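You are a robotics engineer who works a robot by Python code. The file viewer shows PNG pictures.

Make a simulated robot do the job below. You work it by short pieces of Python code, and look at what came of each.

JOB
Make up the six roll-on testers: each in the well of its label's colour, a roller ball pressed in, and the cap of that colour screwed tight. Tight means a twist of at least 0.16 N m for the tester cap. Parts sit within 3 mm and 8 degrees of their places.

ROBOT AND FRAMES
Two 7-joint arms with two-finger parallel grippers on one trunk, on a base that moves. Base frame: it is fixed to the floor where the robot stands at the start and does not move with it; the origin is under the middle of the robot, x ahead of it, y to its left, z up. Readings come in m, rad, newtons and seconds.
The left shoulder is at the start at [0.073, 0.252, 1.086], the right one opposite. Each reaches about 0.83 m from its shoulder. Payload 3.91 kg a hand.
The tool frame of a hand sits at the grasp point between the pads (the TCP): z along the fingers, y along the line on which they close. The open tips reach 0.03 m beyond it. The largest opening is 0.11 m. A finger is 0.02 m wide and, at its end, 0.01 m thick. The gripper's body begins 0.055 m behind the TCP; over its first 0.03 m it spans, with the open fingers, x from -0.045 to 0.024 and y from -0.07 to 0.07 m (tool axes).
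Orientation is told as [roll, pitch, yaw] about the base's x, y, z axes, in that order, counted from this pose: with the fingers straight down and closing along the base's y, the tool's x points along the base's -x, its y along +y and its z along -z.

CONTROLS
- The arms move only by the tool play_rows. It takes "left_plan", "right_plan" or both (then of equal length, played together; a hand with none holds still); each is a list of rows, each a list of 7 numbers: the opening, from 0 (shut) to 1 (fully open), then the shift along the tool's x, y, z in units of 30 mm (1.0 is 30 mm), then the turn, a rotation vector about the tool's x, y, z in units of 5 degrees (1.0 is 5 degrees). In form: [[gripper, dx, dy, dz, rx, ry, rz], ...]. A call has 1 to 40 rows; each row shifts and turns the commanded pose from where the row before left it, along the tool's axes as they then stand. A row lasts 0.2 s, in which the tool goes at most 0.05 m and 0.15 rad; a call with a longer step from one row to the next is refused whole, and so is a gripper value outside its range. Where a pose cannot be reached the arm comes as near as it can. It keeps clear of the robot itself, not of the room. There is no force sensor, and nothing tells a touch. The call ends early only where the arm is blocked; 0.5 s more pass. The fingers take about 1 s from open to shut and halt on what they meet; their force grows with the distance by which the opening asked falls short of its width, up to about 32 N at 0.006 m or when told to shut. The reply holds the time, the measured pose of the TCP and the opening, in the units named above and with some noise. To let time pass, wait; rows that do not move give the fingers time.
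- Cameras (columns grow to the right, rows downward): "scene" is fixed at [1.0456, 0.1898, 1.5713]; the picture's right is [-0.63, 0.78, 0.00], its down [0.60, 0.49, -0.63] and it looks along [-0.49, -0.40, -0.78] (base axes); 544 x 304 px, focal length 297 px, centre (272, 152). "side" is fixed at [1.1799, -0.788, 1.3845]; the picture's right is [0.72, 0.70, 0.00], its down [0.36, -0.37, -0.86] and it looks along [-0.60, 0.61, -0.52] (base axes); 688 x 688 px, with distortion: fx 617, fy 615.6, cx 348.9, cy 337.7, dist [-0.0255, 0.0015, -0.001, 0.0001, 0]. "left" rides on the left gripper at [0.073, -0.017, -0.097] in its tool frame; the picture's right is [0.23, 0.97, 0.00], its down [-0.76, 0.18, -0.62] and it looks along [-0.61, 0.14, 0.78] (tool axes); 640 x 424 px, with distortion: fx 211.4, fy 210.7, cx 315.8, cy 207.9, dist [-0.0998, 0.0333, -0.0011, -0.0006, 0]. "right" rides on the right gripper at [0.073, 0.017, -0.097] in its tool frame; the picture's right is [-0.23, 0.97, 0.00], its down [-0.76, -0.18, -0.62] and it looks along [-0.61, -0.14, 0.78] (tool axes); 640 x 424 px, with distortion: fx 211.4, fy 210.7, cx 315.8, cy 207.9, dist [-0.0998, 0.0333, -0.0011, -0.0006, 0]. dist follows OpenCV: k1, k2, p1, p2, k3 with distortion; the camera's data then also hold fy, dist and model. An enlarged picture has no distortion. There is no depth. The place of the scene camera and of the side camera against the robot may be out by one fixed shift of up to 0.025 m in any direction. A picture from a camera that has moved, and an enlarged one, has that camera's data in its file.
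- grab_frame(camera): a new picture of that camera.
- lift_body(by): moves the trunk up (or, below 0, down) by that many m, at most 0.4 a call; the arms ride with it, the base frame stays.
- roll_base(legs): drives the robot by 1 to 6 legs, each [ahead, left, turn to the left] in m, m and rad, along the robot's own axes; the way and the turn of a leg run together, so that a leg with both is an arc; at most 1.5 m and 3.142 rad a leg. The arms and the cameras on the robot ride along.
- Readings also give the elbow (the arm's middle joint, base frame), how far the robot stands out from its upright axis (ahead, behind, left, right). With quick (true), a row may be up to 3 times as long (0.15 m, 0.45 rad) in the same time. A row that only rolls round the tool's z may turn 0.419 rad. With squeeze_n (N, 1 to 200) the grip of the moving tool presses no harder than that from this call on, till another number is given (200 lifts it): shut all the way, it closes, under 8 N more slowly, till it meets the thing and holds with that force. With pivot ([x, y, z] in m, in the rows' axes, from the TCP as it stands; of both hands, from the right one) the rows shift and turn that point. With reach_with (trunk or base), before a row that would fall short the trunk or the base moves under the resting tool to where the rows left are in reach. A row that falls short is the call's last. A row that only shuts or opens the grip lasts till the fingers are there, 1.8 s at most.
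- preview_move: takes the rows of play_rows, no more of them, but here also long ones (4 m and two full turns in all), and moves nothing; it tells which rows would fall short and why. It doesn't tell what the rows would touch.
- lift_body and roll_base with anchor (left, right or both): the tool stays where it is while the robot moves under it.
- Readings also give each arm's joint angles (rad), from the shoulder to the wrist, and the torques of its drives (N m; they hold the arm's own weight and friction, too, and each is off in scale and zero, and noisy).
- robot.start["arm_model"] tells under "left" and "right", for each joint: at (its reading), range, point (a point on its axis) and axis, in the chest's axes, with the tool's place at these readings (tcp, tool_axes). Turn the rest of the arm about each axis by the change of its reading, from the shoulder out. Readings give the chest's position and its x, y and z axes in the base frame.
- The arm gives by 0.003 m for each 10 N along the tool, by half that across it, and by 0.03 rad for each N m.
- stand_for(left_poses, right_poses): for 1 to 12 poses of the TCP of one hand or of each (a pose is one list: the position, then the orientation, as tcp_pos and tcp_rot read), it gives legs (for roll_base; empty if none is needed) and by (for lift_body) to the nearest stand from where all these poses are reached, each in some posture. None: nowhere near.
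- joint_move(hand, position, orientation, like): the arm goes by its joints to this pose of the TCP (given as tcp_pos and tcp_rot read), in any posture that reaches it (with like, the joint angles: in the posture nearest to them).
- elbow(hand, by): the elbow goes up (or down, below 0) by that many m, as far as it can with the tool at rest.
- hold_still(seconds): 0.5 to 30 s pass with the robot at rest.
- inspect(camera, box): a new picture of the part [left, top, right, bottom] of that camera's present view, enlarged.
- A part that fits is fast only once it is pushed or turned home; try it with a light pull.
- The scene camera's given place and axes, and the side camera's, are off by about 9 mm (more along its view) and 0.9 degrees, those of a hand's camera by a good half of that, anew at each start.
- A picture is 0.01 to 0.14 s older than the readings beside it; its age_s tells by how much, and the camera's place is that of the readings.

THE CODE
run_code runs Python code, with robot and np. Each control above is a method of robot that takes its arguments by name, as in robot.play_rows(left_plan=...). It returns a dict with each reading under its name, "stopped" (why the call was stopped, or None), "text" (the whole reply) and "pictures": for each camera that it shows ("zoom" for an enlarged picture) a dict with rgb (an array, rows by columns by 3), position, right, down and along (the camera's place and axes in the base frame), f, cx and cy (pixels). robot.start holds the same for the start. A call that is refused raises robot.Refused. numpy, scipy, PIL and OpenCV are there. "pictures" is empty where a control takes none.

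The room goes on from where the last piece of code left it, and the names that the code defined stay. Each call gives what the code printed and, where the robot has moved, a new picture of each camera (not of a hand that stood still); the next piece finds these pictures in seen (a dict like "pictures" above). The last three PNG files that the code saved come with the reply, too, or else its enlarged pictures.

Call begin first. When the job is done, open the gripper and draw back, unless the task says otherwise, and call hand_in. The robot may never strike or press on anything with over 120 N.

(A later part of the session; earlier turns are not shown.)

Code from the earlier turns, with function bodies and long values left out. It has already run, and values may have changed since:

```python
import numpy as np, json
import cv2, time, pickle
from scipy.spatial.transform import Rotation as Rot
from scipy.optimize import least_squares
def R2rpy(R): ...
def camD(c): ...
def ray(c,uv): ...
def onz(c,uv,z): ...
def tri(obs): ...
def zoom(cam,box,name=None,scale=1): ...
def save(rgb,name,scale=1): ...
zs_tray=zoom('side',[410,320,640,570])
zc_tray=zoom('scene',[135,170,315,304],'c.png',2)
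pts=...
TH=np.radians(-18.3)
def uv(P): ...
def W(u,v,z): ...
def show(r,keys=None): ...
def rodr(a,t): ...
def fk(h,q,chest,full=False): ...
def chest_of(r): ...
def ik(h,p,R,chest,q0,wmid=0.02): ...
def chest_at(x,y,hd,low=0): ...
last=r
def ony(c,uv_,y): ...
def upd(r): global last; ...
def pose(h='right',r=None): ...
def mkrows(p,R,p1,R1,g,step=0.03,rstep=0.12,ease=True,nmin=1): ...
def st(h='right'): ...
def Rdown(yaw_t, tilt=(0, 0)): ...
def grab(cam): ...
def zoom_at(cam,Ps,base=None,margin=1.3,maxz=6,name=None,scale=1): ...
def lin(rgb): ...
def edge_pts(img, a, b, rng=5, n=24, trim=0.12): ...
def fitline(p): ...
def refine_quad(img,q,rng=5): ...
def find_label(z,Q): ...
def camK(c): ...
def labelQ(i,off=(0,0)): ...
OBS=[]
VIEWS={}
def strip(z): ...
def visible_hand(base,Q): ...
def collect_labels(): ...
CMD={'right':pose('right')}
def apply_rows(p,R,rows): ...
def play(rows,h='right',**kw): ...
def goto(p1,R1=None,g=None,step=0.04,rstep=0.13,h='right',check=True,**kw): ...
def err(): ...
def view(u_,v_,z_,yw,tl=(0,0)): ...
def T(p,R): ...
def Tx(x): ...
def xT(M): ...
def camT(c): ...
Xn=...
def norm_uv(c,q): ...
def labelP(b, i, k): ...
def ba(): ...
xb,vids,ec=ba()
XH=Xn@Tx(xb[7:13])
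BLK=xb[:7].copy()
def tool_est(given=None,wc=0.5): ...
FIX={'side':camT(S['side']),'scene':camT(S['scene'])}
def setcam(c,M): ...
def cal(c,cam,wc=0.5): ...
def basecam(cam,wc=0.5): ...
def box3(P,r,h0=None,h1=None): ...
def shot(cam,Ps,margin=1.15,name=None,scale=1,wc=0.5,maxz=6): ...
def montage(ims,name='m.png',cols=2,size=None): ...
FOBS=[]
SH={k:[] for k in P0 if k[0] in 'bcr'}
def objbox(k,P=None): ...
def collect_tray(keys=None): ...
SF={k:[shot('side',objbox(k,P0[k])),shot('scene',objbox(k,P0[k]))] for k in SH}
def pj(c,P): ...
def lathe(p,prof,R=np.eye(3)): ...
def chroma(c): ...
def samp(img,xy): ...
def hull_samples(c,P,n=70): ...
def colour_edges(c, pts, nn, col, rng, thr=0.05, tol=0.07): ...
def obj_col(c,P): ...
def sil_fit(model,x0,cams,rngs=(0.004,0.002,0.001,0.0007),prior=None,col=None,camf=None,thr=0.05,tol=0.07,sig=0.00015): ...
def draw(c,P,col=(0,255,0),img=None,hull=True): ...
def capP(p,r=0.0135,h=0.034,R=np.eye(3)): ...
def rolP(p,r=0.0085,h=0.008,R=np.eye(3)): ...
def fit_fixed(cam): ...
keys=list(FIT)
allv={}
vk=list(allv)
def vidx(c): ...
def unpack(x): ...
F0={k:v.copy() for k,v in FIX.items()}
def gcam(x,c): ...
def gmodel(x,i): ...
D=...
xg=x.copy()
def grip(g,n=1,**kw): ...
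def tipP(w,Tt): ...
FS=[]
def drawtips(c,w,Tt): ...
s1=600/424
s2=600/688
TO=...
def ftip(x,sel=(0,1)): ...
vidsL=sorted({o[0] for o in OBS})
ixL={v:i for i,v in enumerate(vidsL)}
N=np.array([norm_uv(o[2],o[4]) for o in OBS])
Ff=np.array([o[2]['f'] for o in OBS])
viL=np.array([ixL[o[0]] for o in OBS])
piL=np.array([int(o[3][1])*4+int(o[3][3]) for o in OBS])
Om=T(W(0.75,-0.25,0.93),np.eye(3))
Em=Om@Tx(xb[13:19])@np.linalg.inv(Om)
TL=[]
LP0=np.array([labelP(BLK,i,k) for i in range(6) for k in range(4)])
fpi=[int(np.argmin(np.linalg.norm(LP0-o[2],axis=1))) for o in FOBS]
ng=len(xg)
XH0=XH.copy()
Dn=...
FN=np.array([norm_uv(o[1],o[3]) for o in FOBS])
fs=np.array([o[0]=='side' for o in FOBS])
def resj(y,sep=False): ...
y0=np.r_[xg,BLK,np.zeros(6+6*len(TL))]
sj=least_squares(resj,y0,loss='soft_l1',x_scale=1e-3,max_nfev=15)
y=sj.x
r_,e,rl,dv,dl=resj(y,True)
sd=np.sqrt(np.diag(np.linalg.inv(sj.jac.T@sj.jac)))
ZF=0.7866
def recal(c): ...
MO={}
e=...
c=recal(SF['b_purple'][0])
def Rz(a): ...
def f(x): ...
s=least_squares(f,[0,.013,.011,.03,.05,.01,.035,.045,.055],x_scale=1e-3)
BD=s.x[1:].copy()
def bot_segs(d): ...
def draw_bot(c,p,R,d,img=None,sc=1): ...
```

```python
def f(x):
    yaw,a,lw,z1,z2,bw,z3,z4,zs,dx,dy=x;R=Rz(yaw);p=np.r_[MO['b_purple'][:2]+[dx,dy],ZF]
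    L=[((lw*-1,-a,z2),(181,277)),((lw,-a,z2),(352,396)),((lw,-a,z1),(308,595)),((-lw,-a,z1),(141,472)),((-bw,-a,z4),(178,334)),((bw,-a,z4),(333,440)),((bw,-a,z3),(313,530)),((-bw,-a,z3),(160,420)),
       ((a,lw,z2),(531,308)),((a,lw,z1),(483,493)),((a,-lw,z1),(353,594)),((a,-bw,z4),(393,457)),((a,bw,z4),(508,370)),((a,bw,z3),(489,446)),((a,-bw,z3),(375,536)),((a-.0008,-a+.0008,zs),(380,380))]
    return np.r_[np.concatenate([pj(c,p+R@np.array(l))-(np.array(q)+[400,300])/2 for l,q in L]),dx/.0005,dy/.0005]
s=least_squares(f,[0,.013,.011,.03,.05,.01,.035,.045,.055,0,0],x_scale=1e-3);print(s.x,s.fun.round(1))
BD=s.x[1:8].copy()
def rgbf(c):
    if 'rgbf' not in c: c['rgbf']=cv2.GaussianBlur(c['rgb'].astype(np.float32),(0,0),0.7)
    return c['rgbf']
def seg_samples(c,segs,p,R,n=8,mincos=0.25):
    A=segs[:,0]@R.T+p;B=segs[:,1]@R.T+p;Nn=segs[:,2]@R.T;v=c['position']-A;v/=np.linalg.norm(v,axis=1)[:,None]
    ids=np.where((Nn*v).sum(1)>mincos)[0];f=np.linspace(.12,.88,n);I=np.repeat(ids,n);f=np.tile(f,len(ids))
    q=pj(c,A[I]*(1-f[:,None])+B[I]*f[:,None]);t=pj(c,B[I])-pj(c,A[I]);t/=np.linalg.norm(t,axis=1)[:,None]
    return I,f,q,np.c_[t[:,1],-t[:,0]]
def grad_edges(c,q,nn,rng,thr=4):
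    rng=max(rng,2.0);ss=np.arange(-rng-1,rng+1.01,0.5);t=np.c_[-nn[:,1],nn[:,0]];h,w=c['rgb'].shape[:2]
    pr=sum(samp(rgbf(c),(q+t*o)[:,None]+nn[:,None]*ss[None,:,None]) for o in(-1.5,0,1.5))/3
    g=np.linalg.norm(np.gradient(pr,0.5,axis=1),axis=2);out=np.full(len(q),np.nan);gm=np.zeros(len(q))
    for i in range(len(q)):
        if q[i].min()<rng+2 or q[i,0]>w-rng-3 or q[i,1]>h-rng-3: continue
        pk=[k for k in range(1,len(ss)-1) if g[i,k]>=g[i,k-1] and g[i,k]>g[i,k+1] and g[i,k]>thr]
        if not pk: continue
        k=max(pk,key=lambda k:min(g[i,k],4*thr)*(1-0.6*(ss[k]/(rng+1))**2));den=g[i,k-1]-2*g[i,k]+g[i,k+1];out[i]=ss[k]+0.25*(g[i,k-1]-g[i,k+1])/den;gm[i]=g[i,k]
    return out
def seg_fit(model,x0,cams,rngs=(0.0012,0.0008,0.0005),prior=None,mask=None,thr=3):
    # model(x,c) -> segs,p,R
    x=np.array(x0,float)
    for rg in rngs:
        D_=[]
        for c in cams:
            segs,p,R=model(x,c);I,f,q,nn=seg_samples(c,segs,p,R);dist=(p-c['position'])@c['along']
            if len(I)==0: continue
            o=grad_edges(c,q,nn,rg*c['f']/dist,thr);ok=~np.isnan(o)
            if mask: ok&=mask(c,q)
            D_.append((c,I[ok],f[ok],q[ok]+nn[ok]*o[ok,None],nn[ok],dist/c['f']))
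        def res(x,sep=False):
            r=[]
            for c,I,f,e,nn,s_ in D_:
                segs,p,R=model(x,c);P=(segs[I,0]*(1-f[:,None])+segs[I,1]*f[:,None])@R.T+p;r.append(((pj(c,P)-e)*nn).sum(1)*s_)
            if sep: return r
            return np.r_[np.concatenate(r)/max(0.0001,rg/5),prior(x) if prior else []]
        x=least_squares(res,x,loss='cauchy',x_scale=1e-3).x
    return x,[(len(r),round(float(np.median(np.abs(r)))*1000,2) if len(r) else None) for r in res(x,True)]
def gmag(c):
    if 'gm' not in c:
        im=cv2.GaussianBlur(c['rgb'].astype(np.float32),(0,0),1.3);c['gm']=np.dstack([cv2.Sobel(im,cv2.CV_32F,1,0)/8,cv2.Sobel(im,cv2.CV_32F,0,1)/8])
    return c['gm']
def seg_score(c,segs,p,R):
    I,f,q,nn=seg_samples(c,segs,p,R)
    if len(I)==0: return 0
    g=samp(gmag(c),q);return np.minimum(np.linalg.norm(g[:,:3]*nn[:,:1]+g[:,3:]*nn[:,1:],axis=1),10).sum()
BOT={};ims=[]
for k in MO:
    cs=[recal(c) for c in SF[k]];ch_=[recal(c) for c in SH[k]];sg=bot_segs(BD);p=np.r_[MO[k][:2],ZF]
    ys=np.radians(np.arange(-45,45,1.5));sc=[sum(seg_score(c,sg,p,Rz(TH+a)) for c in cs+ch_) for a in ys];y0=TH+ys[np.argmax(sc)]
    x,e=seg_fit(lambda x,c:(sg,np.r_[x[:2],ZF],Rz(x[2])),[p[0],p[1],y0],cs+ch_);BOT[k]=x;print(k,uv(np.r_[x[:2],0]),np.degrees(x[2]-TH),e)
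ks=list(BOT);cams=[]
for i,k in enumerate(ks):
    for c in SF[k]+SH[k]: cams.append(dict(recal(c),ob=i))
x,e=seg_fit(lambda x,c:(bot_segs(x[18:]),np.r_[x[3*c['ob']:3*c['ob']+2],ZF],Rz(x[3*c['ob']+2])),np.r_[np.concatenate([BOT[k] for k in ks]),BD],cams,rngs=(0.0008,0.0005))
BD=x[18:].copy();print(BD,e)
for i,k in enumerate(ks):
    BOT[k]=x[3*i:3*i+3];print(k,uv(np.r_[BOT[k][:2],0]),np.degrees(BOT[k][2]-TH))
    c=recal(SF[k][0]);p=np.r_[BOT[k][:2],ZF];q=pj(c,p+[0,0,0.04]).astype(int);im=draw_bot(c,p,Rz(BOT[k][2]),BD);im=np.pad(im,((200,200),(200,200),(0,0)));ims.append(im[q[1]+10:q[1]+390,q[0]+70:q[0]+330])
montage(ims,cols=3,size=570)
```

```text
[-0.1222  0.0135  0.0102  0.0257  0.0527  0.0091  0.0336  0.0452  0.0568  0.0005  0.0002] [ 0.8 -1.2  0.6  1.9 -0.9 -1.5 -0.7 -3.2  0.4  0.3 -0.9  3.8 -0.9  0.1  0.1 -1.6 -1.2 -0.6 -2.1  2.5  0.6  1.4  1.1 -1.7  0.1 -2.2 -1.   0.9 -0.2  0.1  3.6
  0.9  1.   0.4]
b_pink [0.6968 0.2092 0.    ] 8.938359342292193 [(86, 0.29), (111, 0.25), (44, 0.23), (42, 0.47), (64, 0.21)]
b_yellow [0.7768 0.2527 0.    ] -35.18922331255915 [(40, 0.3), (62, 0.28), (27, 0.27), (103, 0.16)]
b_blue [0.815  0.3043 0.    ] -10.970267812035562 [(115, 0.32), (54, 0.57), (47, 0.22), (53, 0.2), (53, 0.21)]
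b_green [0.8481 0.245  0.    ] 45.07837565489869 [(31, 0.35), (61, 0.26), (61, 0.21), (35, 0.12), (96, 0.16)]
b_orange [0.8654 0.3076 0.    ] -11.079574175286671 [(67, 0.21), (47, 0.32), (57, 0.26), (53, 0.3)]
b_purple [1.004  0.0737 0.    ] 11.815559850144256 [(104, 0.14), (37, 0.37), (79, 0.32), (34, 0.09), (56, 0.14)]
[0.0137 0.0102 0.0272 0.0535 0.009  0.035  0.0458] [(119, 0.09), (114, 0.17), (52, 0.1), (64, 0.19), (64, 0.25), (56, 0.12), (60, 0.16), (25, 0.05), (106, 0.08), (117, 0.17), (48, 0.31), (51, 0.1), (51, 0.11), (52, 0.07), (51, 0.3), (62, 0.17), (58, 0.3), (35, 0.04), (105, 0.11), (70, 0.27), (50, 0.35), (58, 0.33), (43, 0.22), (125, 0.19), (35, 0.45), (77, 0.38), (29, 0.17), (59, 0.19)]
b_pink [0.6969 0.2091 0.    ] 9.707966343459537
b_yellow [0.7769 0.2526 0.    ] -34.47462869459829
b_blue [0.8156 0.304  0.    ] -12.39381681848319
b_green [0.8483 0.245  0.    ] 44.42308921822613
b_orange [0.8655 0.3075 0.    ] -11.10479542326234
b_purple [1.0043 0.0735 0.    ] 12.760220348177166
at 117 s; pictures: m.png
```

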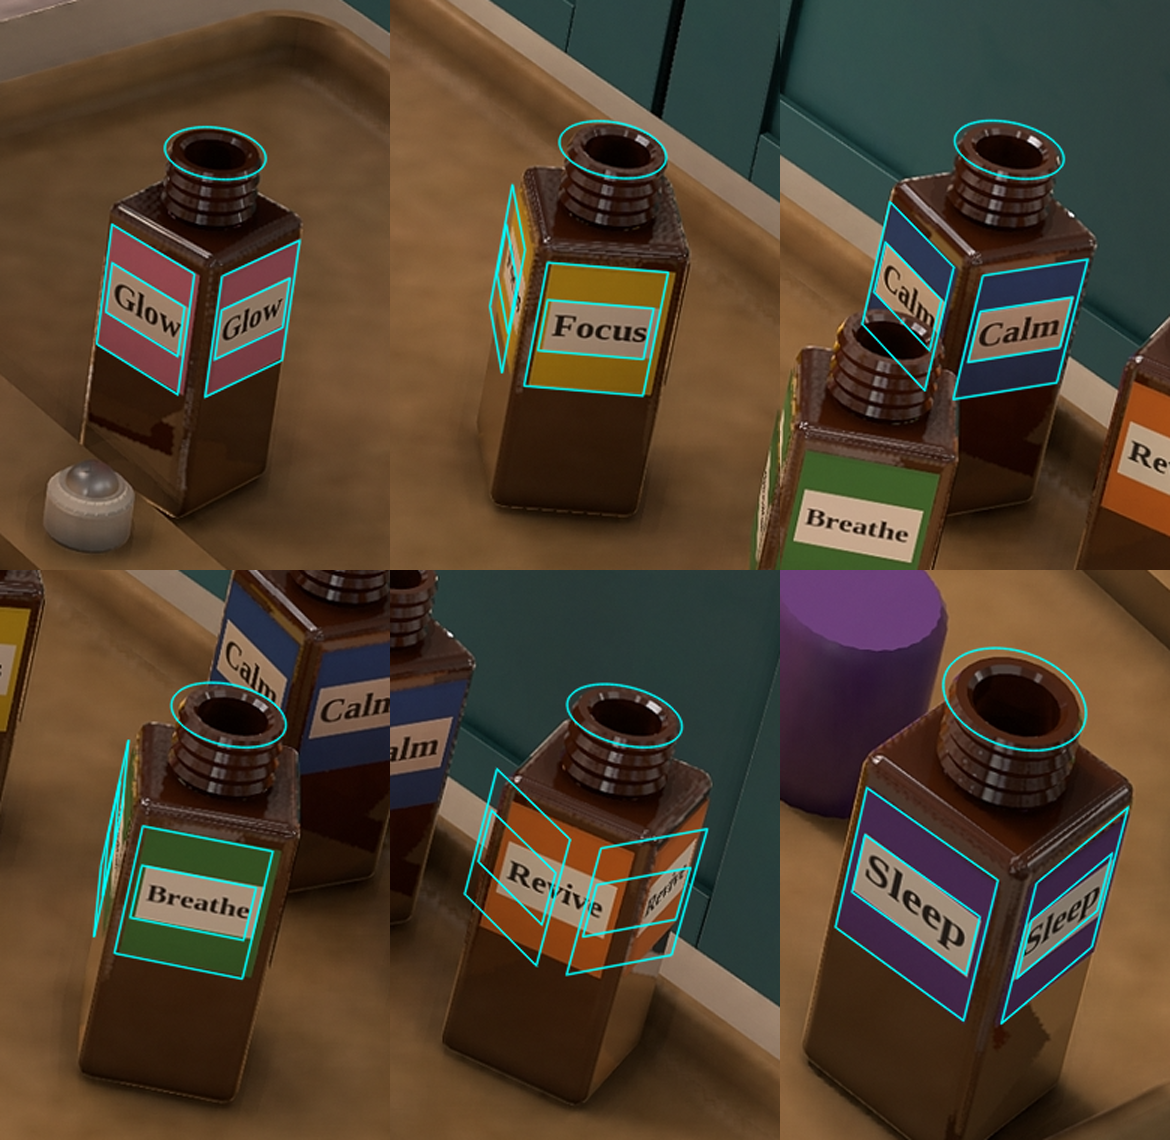

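```python
def bot_score(c,sg,p,R):
    I,f,q,nn=seg_samples(c,sg,p,R,n=6,mincos=0.2)
    if len(I)==0: return 0
    white=(I%8)>=4
    ctr=sg.reshape(-1,4,3,3)[:,:,0].mean(1)[I//4];qc=pj(c,ctr@R.T+p);nn=nn*np.sign(((qc-q)*nn).sum(1))[:,None]
    g=samp(gmag(c),q);gd=g[:,:3]*nn[:,:1]+g[:,3:]*nn[:,1:]
    return np.where(white,np.clip(gd[:,1]+gd[:,2],-15,20),0.7*np.minimum(np.linalg.norm(gd,axis=1),8)).sum()
from scipy.optimize import minimize
cams=[];sg=bot_segs(BD)
for i,k in enumerate(ks):
    cs=[dict(recal(c),ob=i) for c in SF[k]+SH[k]];cams+=cs;p=np.r_[MO[k][:2],ZF]
    sc=[(sum(bot_score(c,sg,p+[dx,dy,0],Rz(TH+a)) for c in cs),dx,dy,TH+a) for a in np.radians(np.arange(-45,45,2)) for dx in(-.001,0,.001) for dy in(-.001,0,.001)]
    b=max(sc);x0=np.array([p[0]+b[1],p[1]+b[2],b[3]])
    o=minimize(lambda d:-sum(bot_score(c,sg,np.r_[x0[:2]+d[:2]*.001,ZF],Rz(x0[2]+d[2]*.03)) for c in cs),np.zeros(3),method='Nelder-Mead',options=dict(initial_simplex=np.r_[np.zeros((1,3)),np.eye(3)*.7],xatol=.03,fatol=1))
    BOT[k]=x0+o.x*[.001,.001,.03];print(k,uv(np.r_[BOT[k][:2],0]),np.degrees(BOT[k][2]-TH),b[0],o.fun)
x,e=seg_fit(lambda x,c:(bot_segs(x[18:]),np.r_[x[3*c['ob']:3*c['ob']+2],ZF],Rz(x[3*c['ob']+2])),np.r_[np.concatenate([BOT[k] for k in ks]),BD],cams,rngs=(0.001,0.0008,0.0005))
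BD=x[18:].copy();print(BD,e);ims=[]
for i,k in enumerate(ks):
    BOT[k]=x[3*i:3*i+3];print(k,uv(np.r_[BOT[k][:2],0]),np.degrees(BOT[k][2]-TH))
    c=recal(SF[k][0]);p=np.r_[BOT[k][:2],ZF];q=pj(c,p+[0,0,0.04]).astype(int);im=draw_bot(c,p,Rz(BOT[k][2]),BD);im=np.pad(im,((200,200),(200,200),(0,0)));ims.append(im[q[1]+10:q[1]+390,q[0]+70:q[0]+330])
montage(ims,cols=3,size=570)
```

```text
b_pink [0.6972 0.2085 0.    ] 11.094394959251924 3114.7934448004094 -3226.1775774674097
b_yellow [0.7779 0.2529 0.    ] -32.00172018115922 1880.222040406426 -2109.3475179271945
b_blue [0.816  0.3036 0.    ] -12.022003040647473 2358.5365875168086 -2514.220443580765
b_green [0.8496 0.2448 0.    ] -42.96816532665914 2796.519312019189 -3177.124904412297
b_orange [0.8664 0.3074 0.    ] 19.763842638770853 2247.5463938560306 -2540.857459548701
b_purple [1.0058 0.0722 0.    ] 9.671680553271003 2004.3226193097248 -3364.8358179298957
[0.0133 0.0106 0.0278 0.054  0.0094 0.0355 0.0463] [(128, 0.03), (128, 0.06), (64, 0.02), (64, 0.09), (64, 0.08), (64, 0.02), (64, 0.04), (64, 0.03), (76, 0.09), (123, 0.05), (64, 0.04), (64, 0.09), (64, 0.05), (64, 0.06), (64, 0.03), (64, 0.04), (126, 0.04), (64, 0.07), (96, 0.09), (64, 0.03), (124, 0.06), (64, 0.05), (128, 0.04), (64, 0.1), (104, 0.07), (64, 0.16), (128, 0.06)]
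b_pink [0.6977 0.2085 0.    ] 11.32941265698074
b_yellow [0.7781 0.2526 0.    ] -33.55950661624853
b_blue [0.8164 0.3031 0.    ] -11.66793826525919
b_green [0.8493 0.245  0.    ] -44.39556570956761
b_orange [0.8663 0.3071 0.    ] 20.3385813541899
b_purple [1.0054 0.0727 0.    ] 10.466690632159448
at 117 s; pictures: m.png
```

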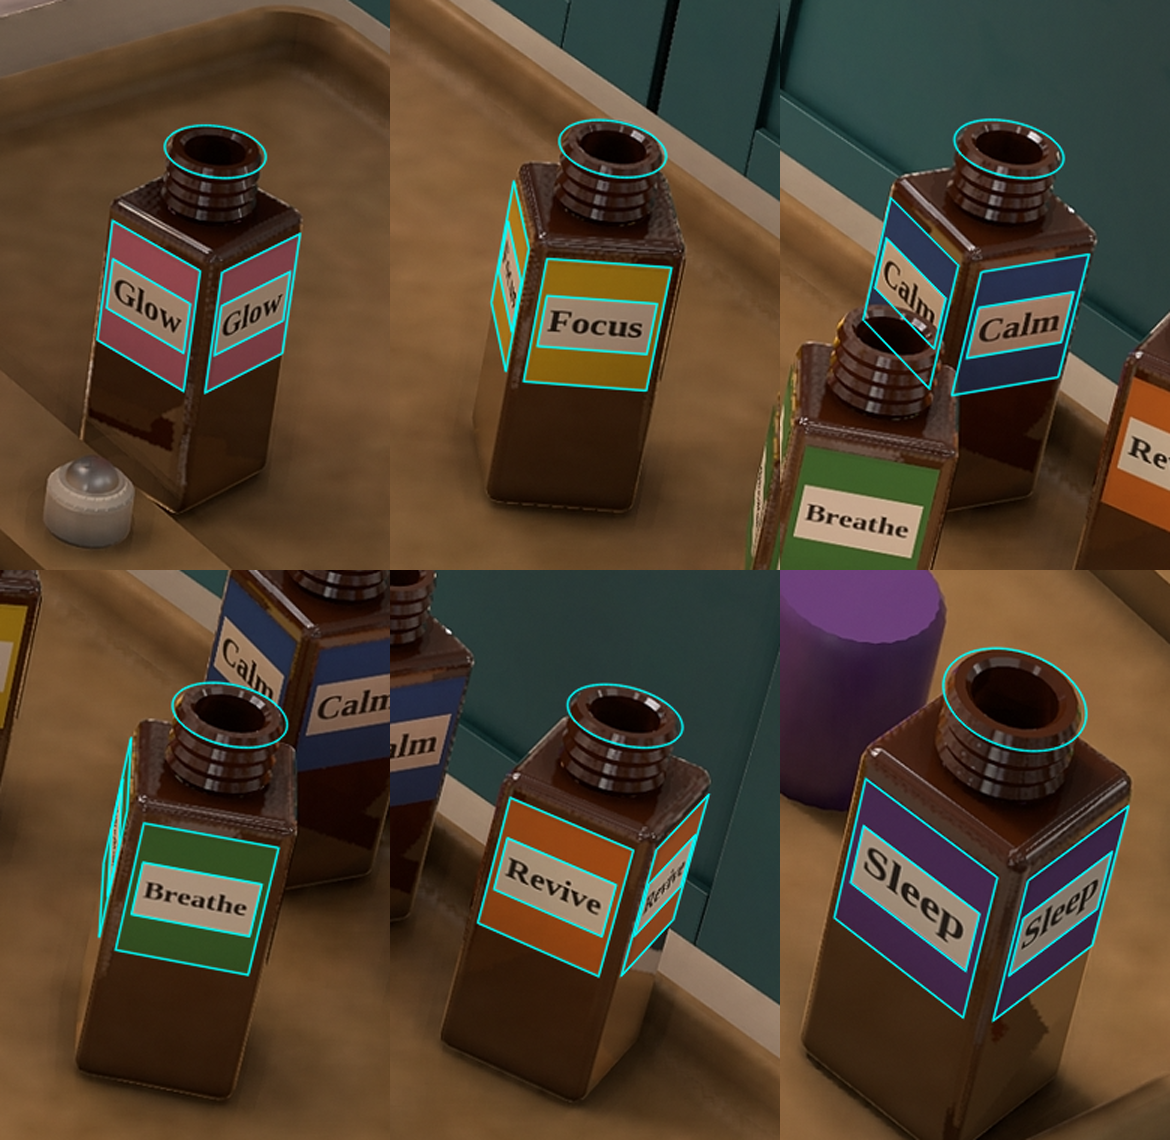

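```python
BLK=y[ng:ng+7].copy();RB=Rz(TH+BLK[3]);YB=np.degrees(BLK[3]);ZB=BLK[2]
def wellP(i,du=0.031): return W(*BLK[:3])+RB@np.array([du,(i-2.5)*BLK[4],0])
def sq(a,z): return np.array([(a,-a,z),(a,a,z),(-a,a,z),(-a,-a,z)])
def lab_segs():
    out=[]
    for i in range(6):
        q=[labelP(BLK,i,k) for k in range(4)]
        out+=[(q[k],q[(k+1)%4],[0,0,1.]) for k in range(4)]
    return np.array(out)
LSEG=lab_segs()
grip(1.0)
goto(W(0.80,-0.27,0.90),Rdown(-10));upd(robot.hold_still(seconds=0.5))
b=basecam('right');WS=[shot('right',np.r_[box3(wellP(i),0.018,-0.03,0),labelQ(i)+W(0.006,0,0.005)]) for i in(2,3)]
goto(W(0.77,-0.36,0.92),Rdown(-90));upd(robot.hold_still(seconds=0.5))
WS+=[shot('right',np.r_[box3(wellP(i),0.018,-0.03,0),labelQ(i)+W(0.006,0,0.005)]) for i in(1,2)]
def local_cam(c):
    # correct a hand view's place from the labels in it
    T0=camT(c);segs=LSEG
    def model(x,c_):
        M=T0@Tx(x)@np.linalg.inv(T0);Mi=np.linalg.inv(M);return segs@Mi[:3,:3].T+np.array([Mi[:3,3],Mi[:3,3],[0,0,0]]),np.zeros(3),np.eye(3)
    return model
ims=[]
for c,i in zip(WS,(2,3,1,2)):
    im=c['rgb'].copy()
    for j in range(6): im=draw(c,np.array([labelP(BLK,j,k) for k in range(4)]),(0,255,255),im,False) if abs(j-i)<1 else im
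    for a,z_,col in((0.015,0,(255,0,0)),(0.0135,-0.0015,(0,255,0)),(0.0135,-0.025,(255,255,0))): im=draw(c,wellP(i)+sq(a,z_)@RB.T,col,im,False)
    ims.append(im)
montage(ims,cols=2,size=530)
montage(WS,'b.png',cols=2,size=530)
```

```text
at 124 s; pictures: scene, right, side, m.png, b.png
```

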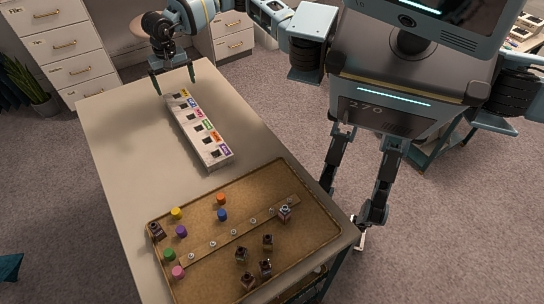

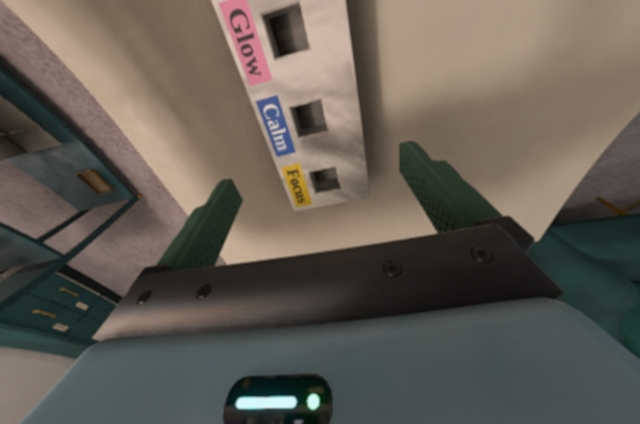

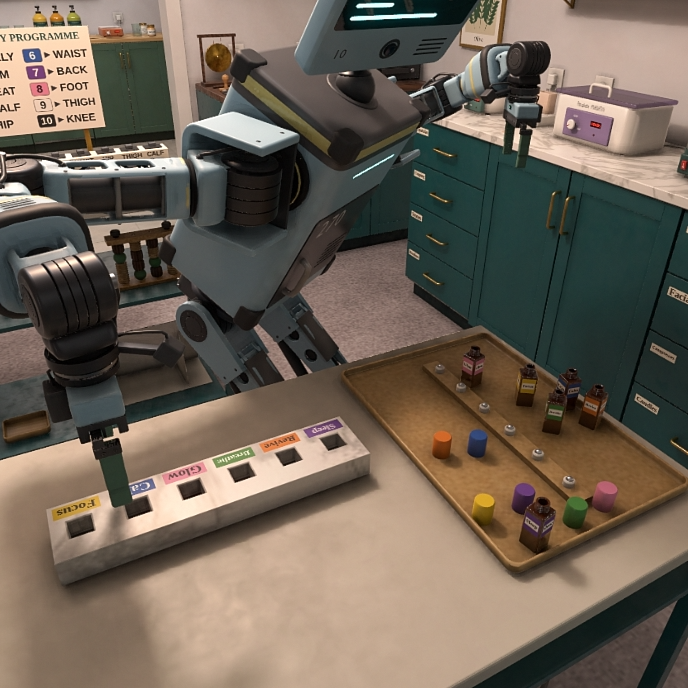

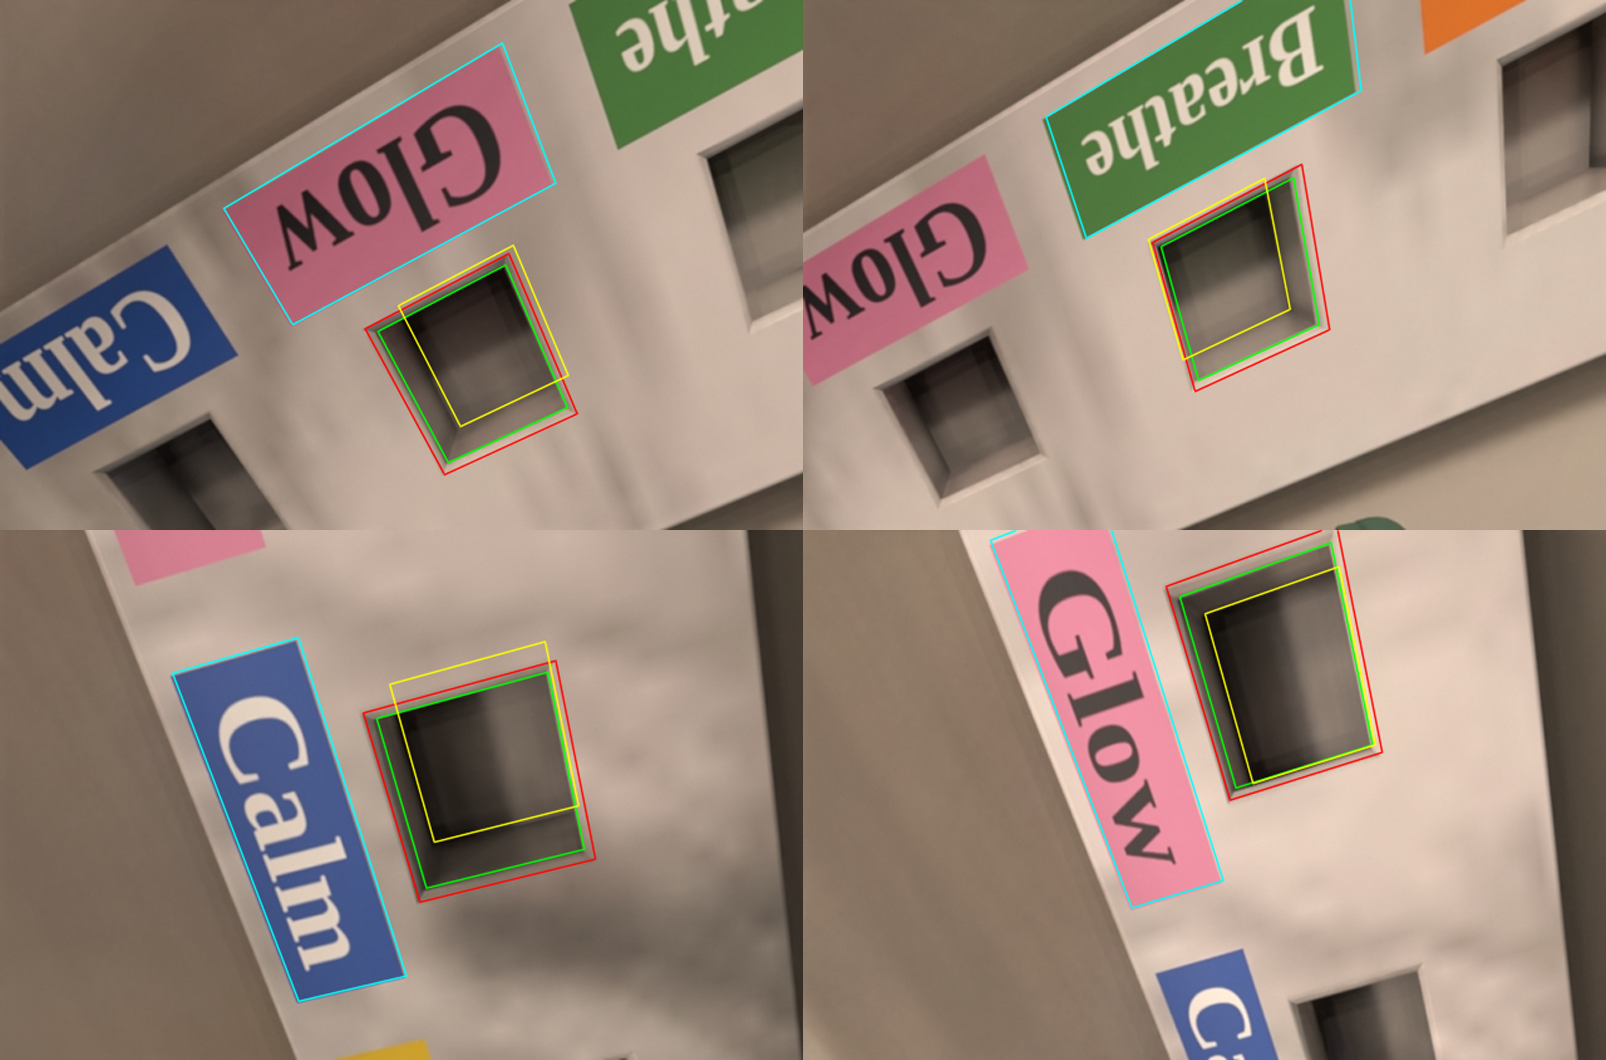

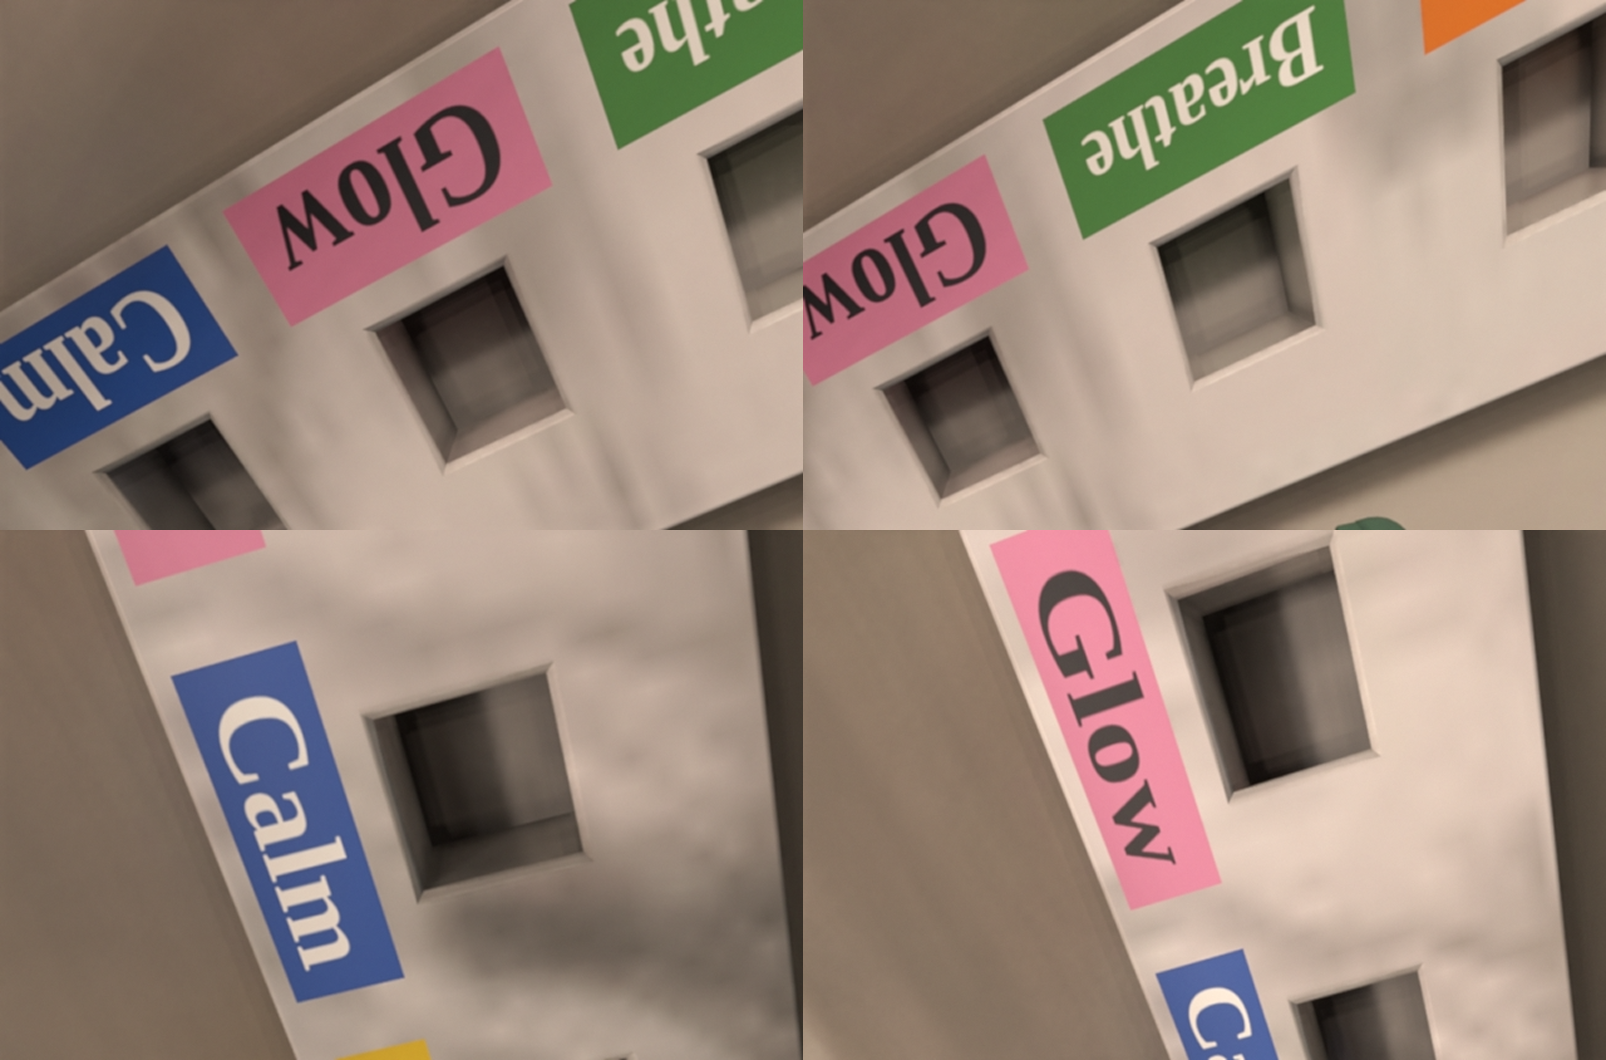

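```python
def fix_view(c,segs,p=np.zeros(3),R=np.eye(3),rngs=(0.0015,0.0008,0.0005),sig=(.0006,.0015),others=()):
    # correct a hand view's tool pose from known edges in it
    Tt=c['tool'];Ti=np.linalg.inv(Tt);p0=segs[:,0].mean(0)@R.T+p;sg=segs@R.T+np.array([p-p0,p-p0,[0,0,0]])
    def model(x,c_):
        M=Tt@np.linalg.inv(Tx(x))@Ti;return sg,M[:3,:3]@p0+M[:3,3],M[:3,:3]
    x,e=seg_fit(model,np.zeros(6),[c,*others],rngs,prior=lambda x:2*x/np.array([sig[0]]*3+[sig[1]]*3))
    c2=setcam(c,Tt@Tx(x)@XH);c2['tool']=Tt@Tx(x);return c2,x,e
WS2=[]
for c,i in zip(WS,(2,3,1,2)):
    c2,x,e=fix_view(c,LSEG[max(0,4*i-4):4*i+8]);print(x*1000,e);WS2.append(dict(c2,ob=i))
def well_segs(x):
    out=[]
    for a,z_ in((x[2],x[5]),(x[3],x[5]-(x[2]-x[3]))):
        q=sq(a,z_);out+=[(q[k],q[(k+1)%4],[0,0,1.]) for k in range(4)]
    return np.array(out)
WF=[dict(shot('side',np.r_[box3(wellP(i),0.02)]),ob=i) for i in(2,3,4,5)]
x,e=seg_fit(lambda x,c:(well_segs(x),wellP(c['ob'],x[0])+RB[:,1]*x[1],RB),[0.031,0,0.015,0.0135,0.025,-0.0003],WS2+WF,rngs=(0.0006,0.0004,0.0003),prior=lambda x:[(x[4]-.025)/.001],thr=1.5);print(x*1000,e)
WD=x.copy()
for c,q,(sx,sy) in((WS2[0],(457,429),(1,-1)),(WS2[1],(1288-803,310),(1,1)),(WS2[2],(432,846-530),(-1,-1)),(WS2[3],(1203-803,617-530),(-1,1))):
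    q=np.array(q)*424/530;s=least_squares(lambda d:pj(c,wellP(c['ob'],x[0])+RB@np.array([sx*x[3],sy*x[3],-d[0]]))-q,[0.025]);print(s.x,s.fun)
```

```text
[ 0.2289  0.5143 -0.4655 -0.0146  0.1086  2.3751] [(69, 0.02)]
[ 0.2054  0.5098 -0.8811 -0.1899  0.127   2.3675] [(53, 0.01)]
[ 0.3793  0.4959 -0.4041 -0.0809  0.077   0.1832] [(45, 0.02)]
[ 0.3272  0.4692 -0.2208 -0.068   0.0885  0.4461] [(38, 0.02)]
[30.8998 -0.0178 14.8284 13.7229 25.     -0.7329] [(61, 0.06), (61, 0.1), (63, 0.09), (64, 0.11), (63, 0.05), (64, 0.05), (63, 0.04), (64, 0.06)]
[0.0233] [-1.5195 -0.5214]
[0.0222] [ 0.2787 -0.5243]
[0.0241] [-2.796  -0.4931]
[0.0286] [-0.193   0.2967]
at 124 s; pictures: 417_zoom.png, 418_zoom.png, 419_zoom.png
```

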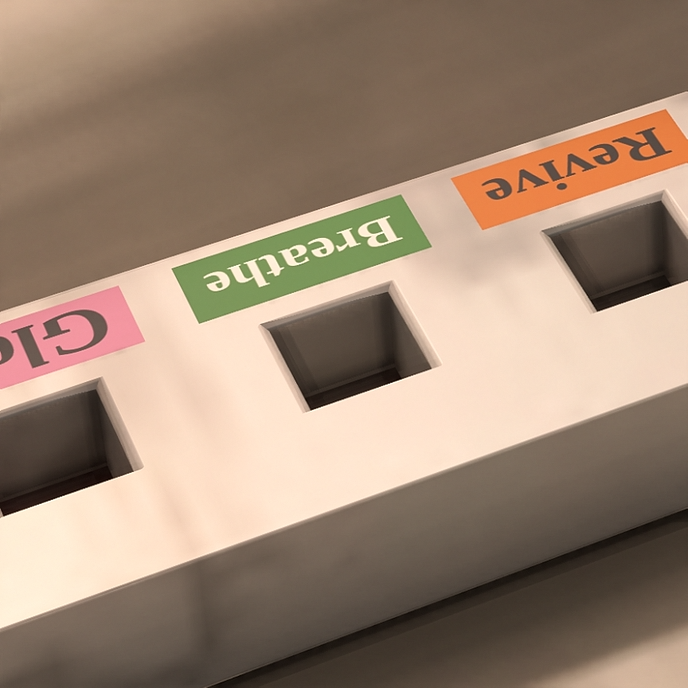

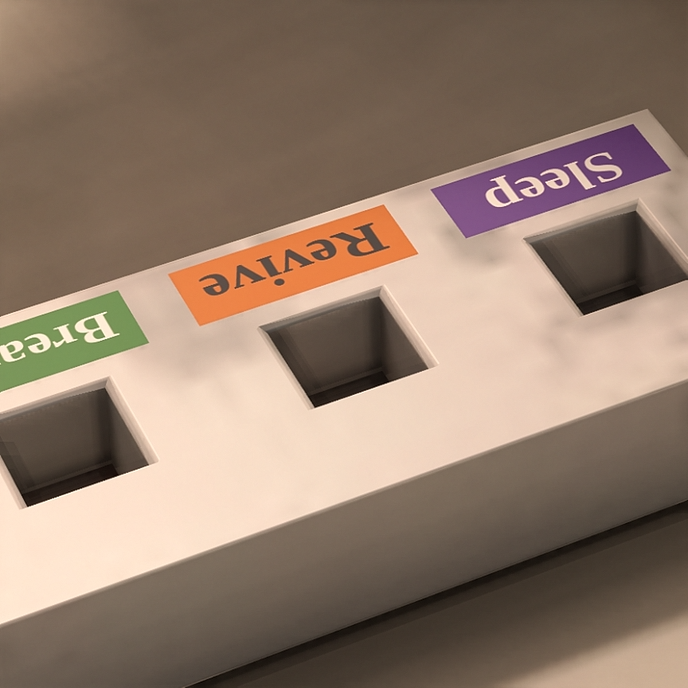

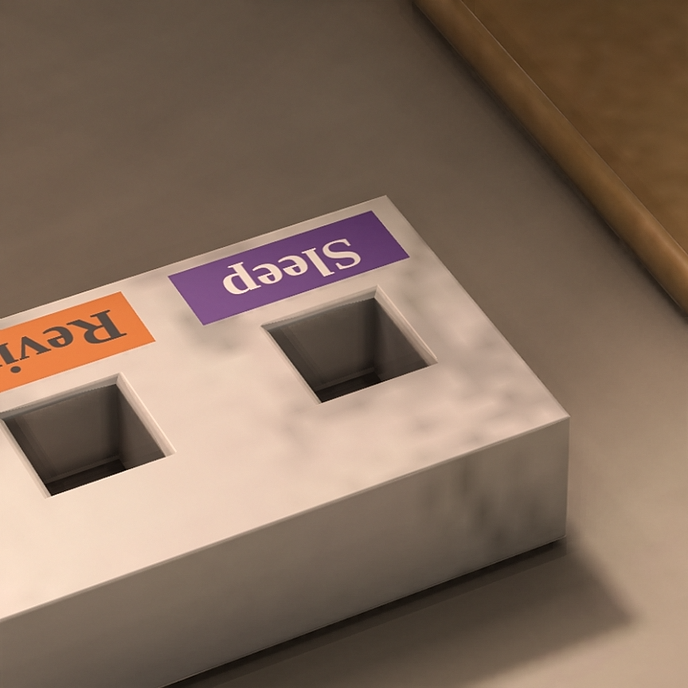

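```python
DU=0.031;ZT=ZB-0.0006
for c,q in((WF[1],(398,367)),(WF[2],(386,369)),(WF[3],(373,370))):
    s=least_squares(lambda d:pj(c,wellP(c['ob'],DU)+RB@np.array([-.0137,.0137,-d[0]]))-q,[0.025]);print(s.x,s.fun)
def clearance(k,yaw,others,w=0.042):
    R=Rz(TH+np.radians(yaw));p=np.r_[BOT[k][:2],0]
    F=np.array([p+R@np.array([a,b*c_,0]) for a in np.linspace(-.011,.011,5) for b in(-1,1) for c_ in np.linspace(w/2,w/2+.016,4)]);m=1
    for o in others:
        L=np.abs((F-np.r_[BOT[o][:2],0])@Rz(BOT[o][2]))[:,:2]-0.013;m=min(m,np.linalg.norm(np.maximum(L,0),axis=1).min())
    return m
rem=['b_pink','b_yellow','b_green','b_blue','b_orange','b_purple']
for i,k in enumerate(rem):
    y_=np.degrees(BOT[k][2]-TH);print(k,[(round(y_+a,1),round(clearance(k,y_+a,rem[i+1:])*1000)) for a in(0,-90)])
def settle(t=0.5): upd(robot.hold_still(seconds=t))
def G(w): return w/0.1098
SGB=bot_segs(BD)
def botbox(p,R,z0=0.02,z1=0.06): return np.array([p+R@np.array([a,b,c]) for a in(-.015,.015) for b in(-.015,.015) for c in(z0,z1)])
def travel(p1,R1,zs=0.97,g=None,step=0.04):
    p,R=CMD['right'];p1=np.array(p1,float)
    if p[2]<zs-1e-3: goto([p[0],p[1],zs],R,step=0.025)
    # turn the short or long way so that the table-frame yaw stays within the wrist's range
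    y0=yaw_t(CMD['right'][1]);y1=yaw_t(R1);q=np.array([p1[0],p1[1],max(zs,p1[2])])
    if abs(y1-y0)>150: goto((CMD['right'][0]+q)/2,Rdown((y0+y1)/2),g=g,step=step)
    goto(q,R1,g=g,step=step)
    if p1[2]<q[2]-1e-4: goto(p1,R1,step=0.025)
def yaw_t(R):
    a=np.degrees(R2rpy(R)[2]-TH);return (a+285)%360-285
HG=0.063
def hover_bottle(k,yaw):
    p=np.r_[BOT[k][:2],ZF];travel(p+[0,0,HG+0.04],Rdown(yaw),g=G(0.042));settle()
    c=shot('right',botbox(p,Rz(BOT[k][2]),0.01,0.072));c2,x,e=fix_view(c,SGB,p,Rz(BOT[k][2]))
    d=c2['tool'][:3,3]-CMD['right'][0];print('hover',k,'true-cmd mm',np.round(uv(d)*1000,2),e,err(),last['right_joint angles'],last['right_elbow'])
    return c2,d
k='b_pink';yaw=np.degrees(BOT[k][2]-TH)-90
c2,d=hover_bottle(k,yaw);save(draw_bot(c2,np.r_[BOT[k][:2],ZF],Rz(BOT[k][2]),BD,sc=2),'a.png')
```

```text
[0.0245] [-2.9503  0.281 ]
[0.024] [-4.0792  0.1777]
[0.0241] [0.3904 0.0013]
b_pink [(np.float64(11.3), 58), (np.float64(-78.7), 36)]
b_yellow [(np.float64(-33.6), 10), (np.float64(-123.6), 16)]
b_green [(np.float64(-44.4), 14), (np.float64(-134.4), 10)]
b_blue [(np.float64(-11.7), 19), (np.float64(-101.7), 0)]
b_orange [(np.float64(20.3), 218), (np.float64(-69.7), 242)]
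b_purple [(np.float64(10.5), 1000), (np.float64(-79.5), 1000)]
hover b_pink true-cmd mm [ 0.12 -0.01  0.79] [(55, 0.03)] (array([ 0.1, -0.4,  1.4]), array([ 3.1, -0.4, -4.5])) [1.991, 0.761, -1.438, 2.086, -1.621, 1.655, 0.176] [0.7124, -0.3302, 1.0563]
at 131 s; pictures: scene, right, side, a.png
```

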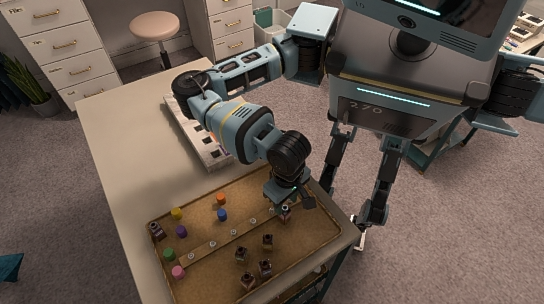

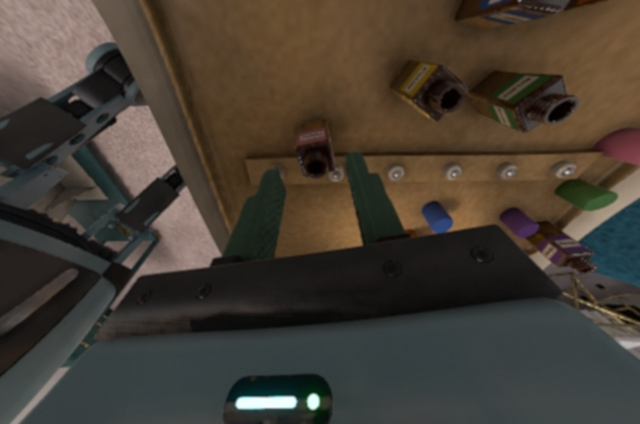

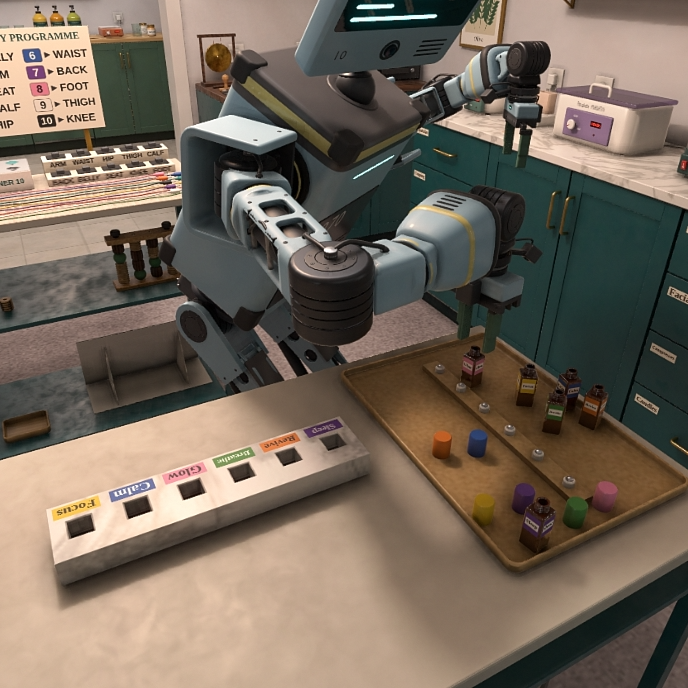

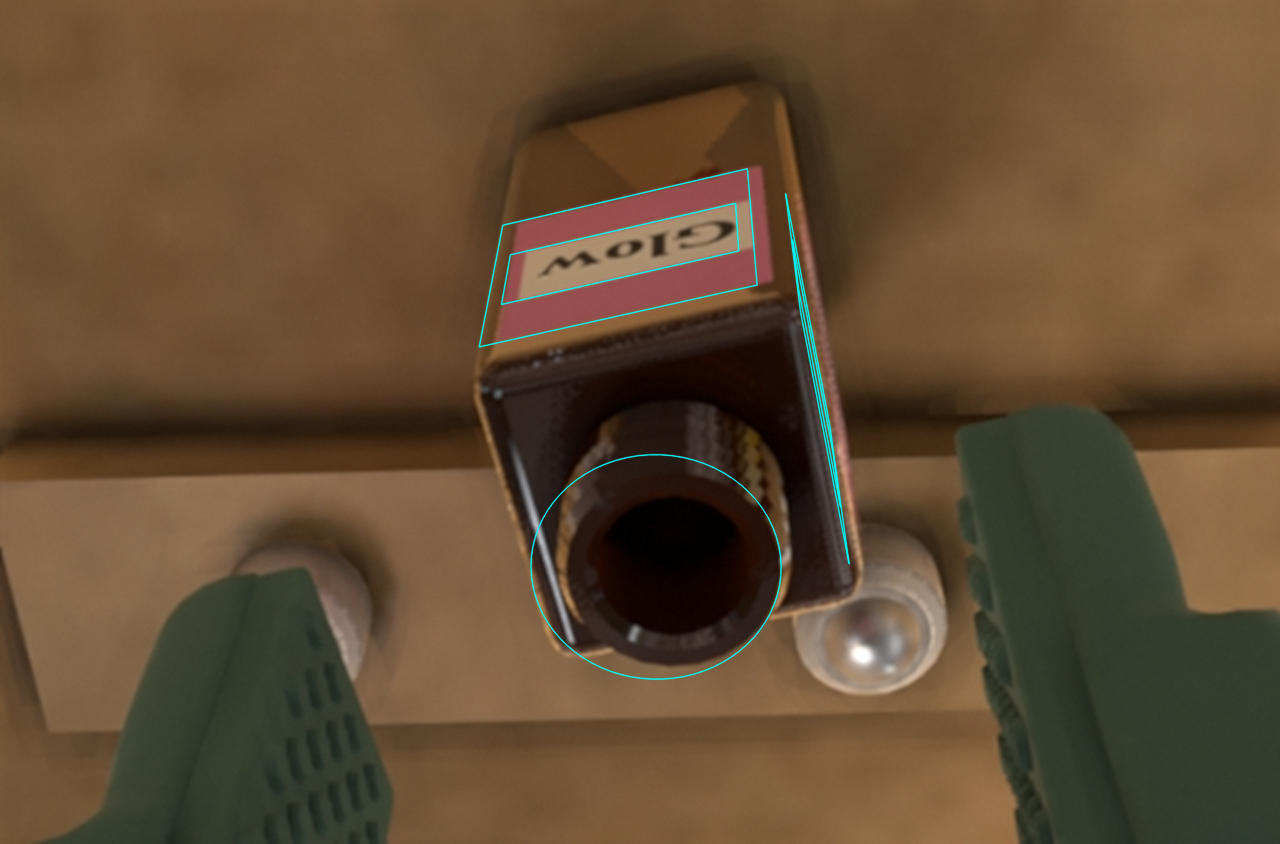

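```python
def with_tool(c,Tt):
    gmag(c);rgbf(c);c2=setcam(c,Tt@XH);c2['tool']=Tt;return c2
def fix_on_bottle(c,p,R):
    best=max((bot_score(with_tool(c,c['tool']@Tx([dx,dy,0,0,0,0])),SGB,p,R),dx,dy) for dx in np.arange(-.003,.0031,.0003) for dy in np.arange(-.003,.0031,.0003))
    return fix_view(with_tool(c,c['tool']@Tx([best[1],best[2],0,0,0,0])),SGB,p,R,rngs=(0.0005,0.0003))
def hover_bottle(k,yaw,move=True):
    p=np.r_[BOT[k][:2],ZF]
    if move: travel(p+[0,0,HG+0.04],Rdown(yaw),g=G(0.042));settle()
    c=shot('right',botbox(p,Rz(BOT[k][2]),0.01,0.072));c2,x,e=fix_on_bottle(c,p,Rz(BOT[k][2]))
    d=c2['tool'][:3,3]-CMD['right'][0];print('hover',k,'true-cmd mm',np.round(uv(d)*1000,2),e,err(),last['right_joint angles'],last['right_elbow'])
    return c2,d
c2,d=hover_bottle(k,yaw,False);save(draw_bot(c2,np.r_[BOT[k][:2],ZF],Rz(BOT[k][2]),BD,sc=2),'a.png')
```

```text
hover b_pink true-cmd mm [-1.09  0.07  1.6 ] [(64, 0.02)] (array([ 0.1, -0.4,  1.4]), array([ 3.1, -0.4, -4.5])) [1.991, 0.761, -1.438, 2.086, -1.621, 1.655, 0.176] [0.7124, -0.3302, 1.0563]
at 131 s; pictures: a.png
```

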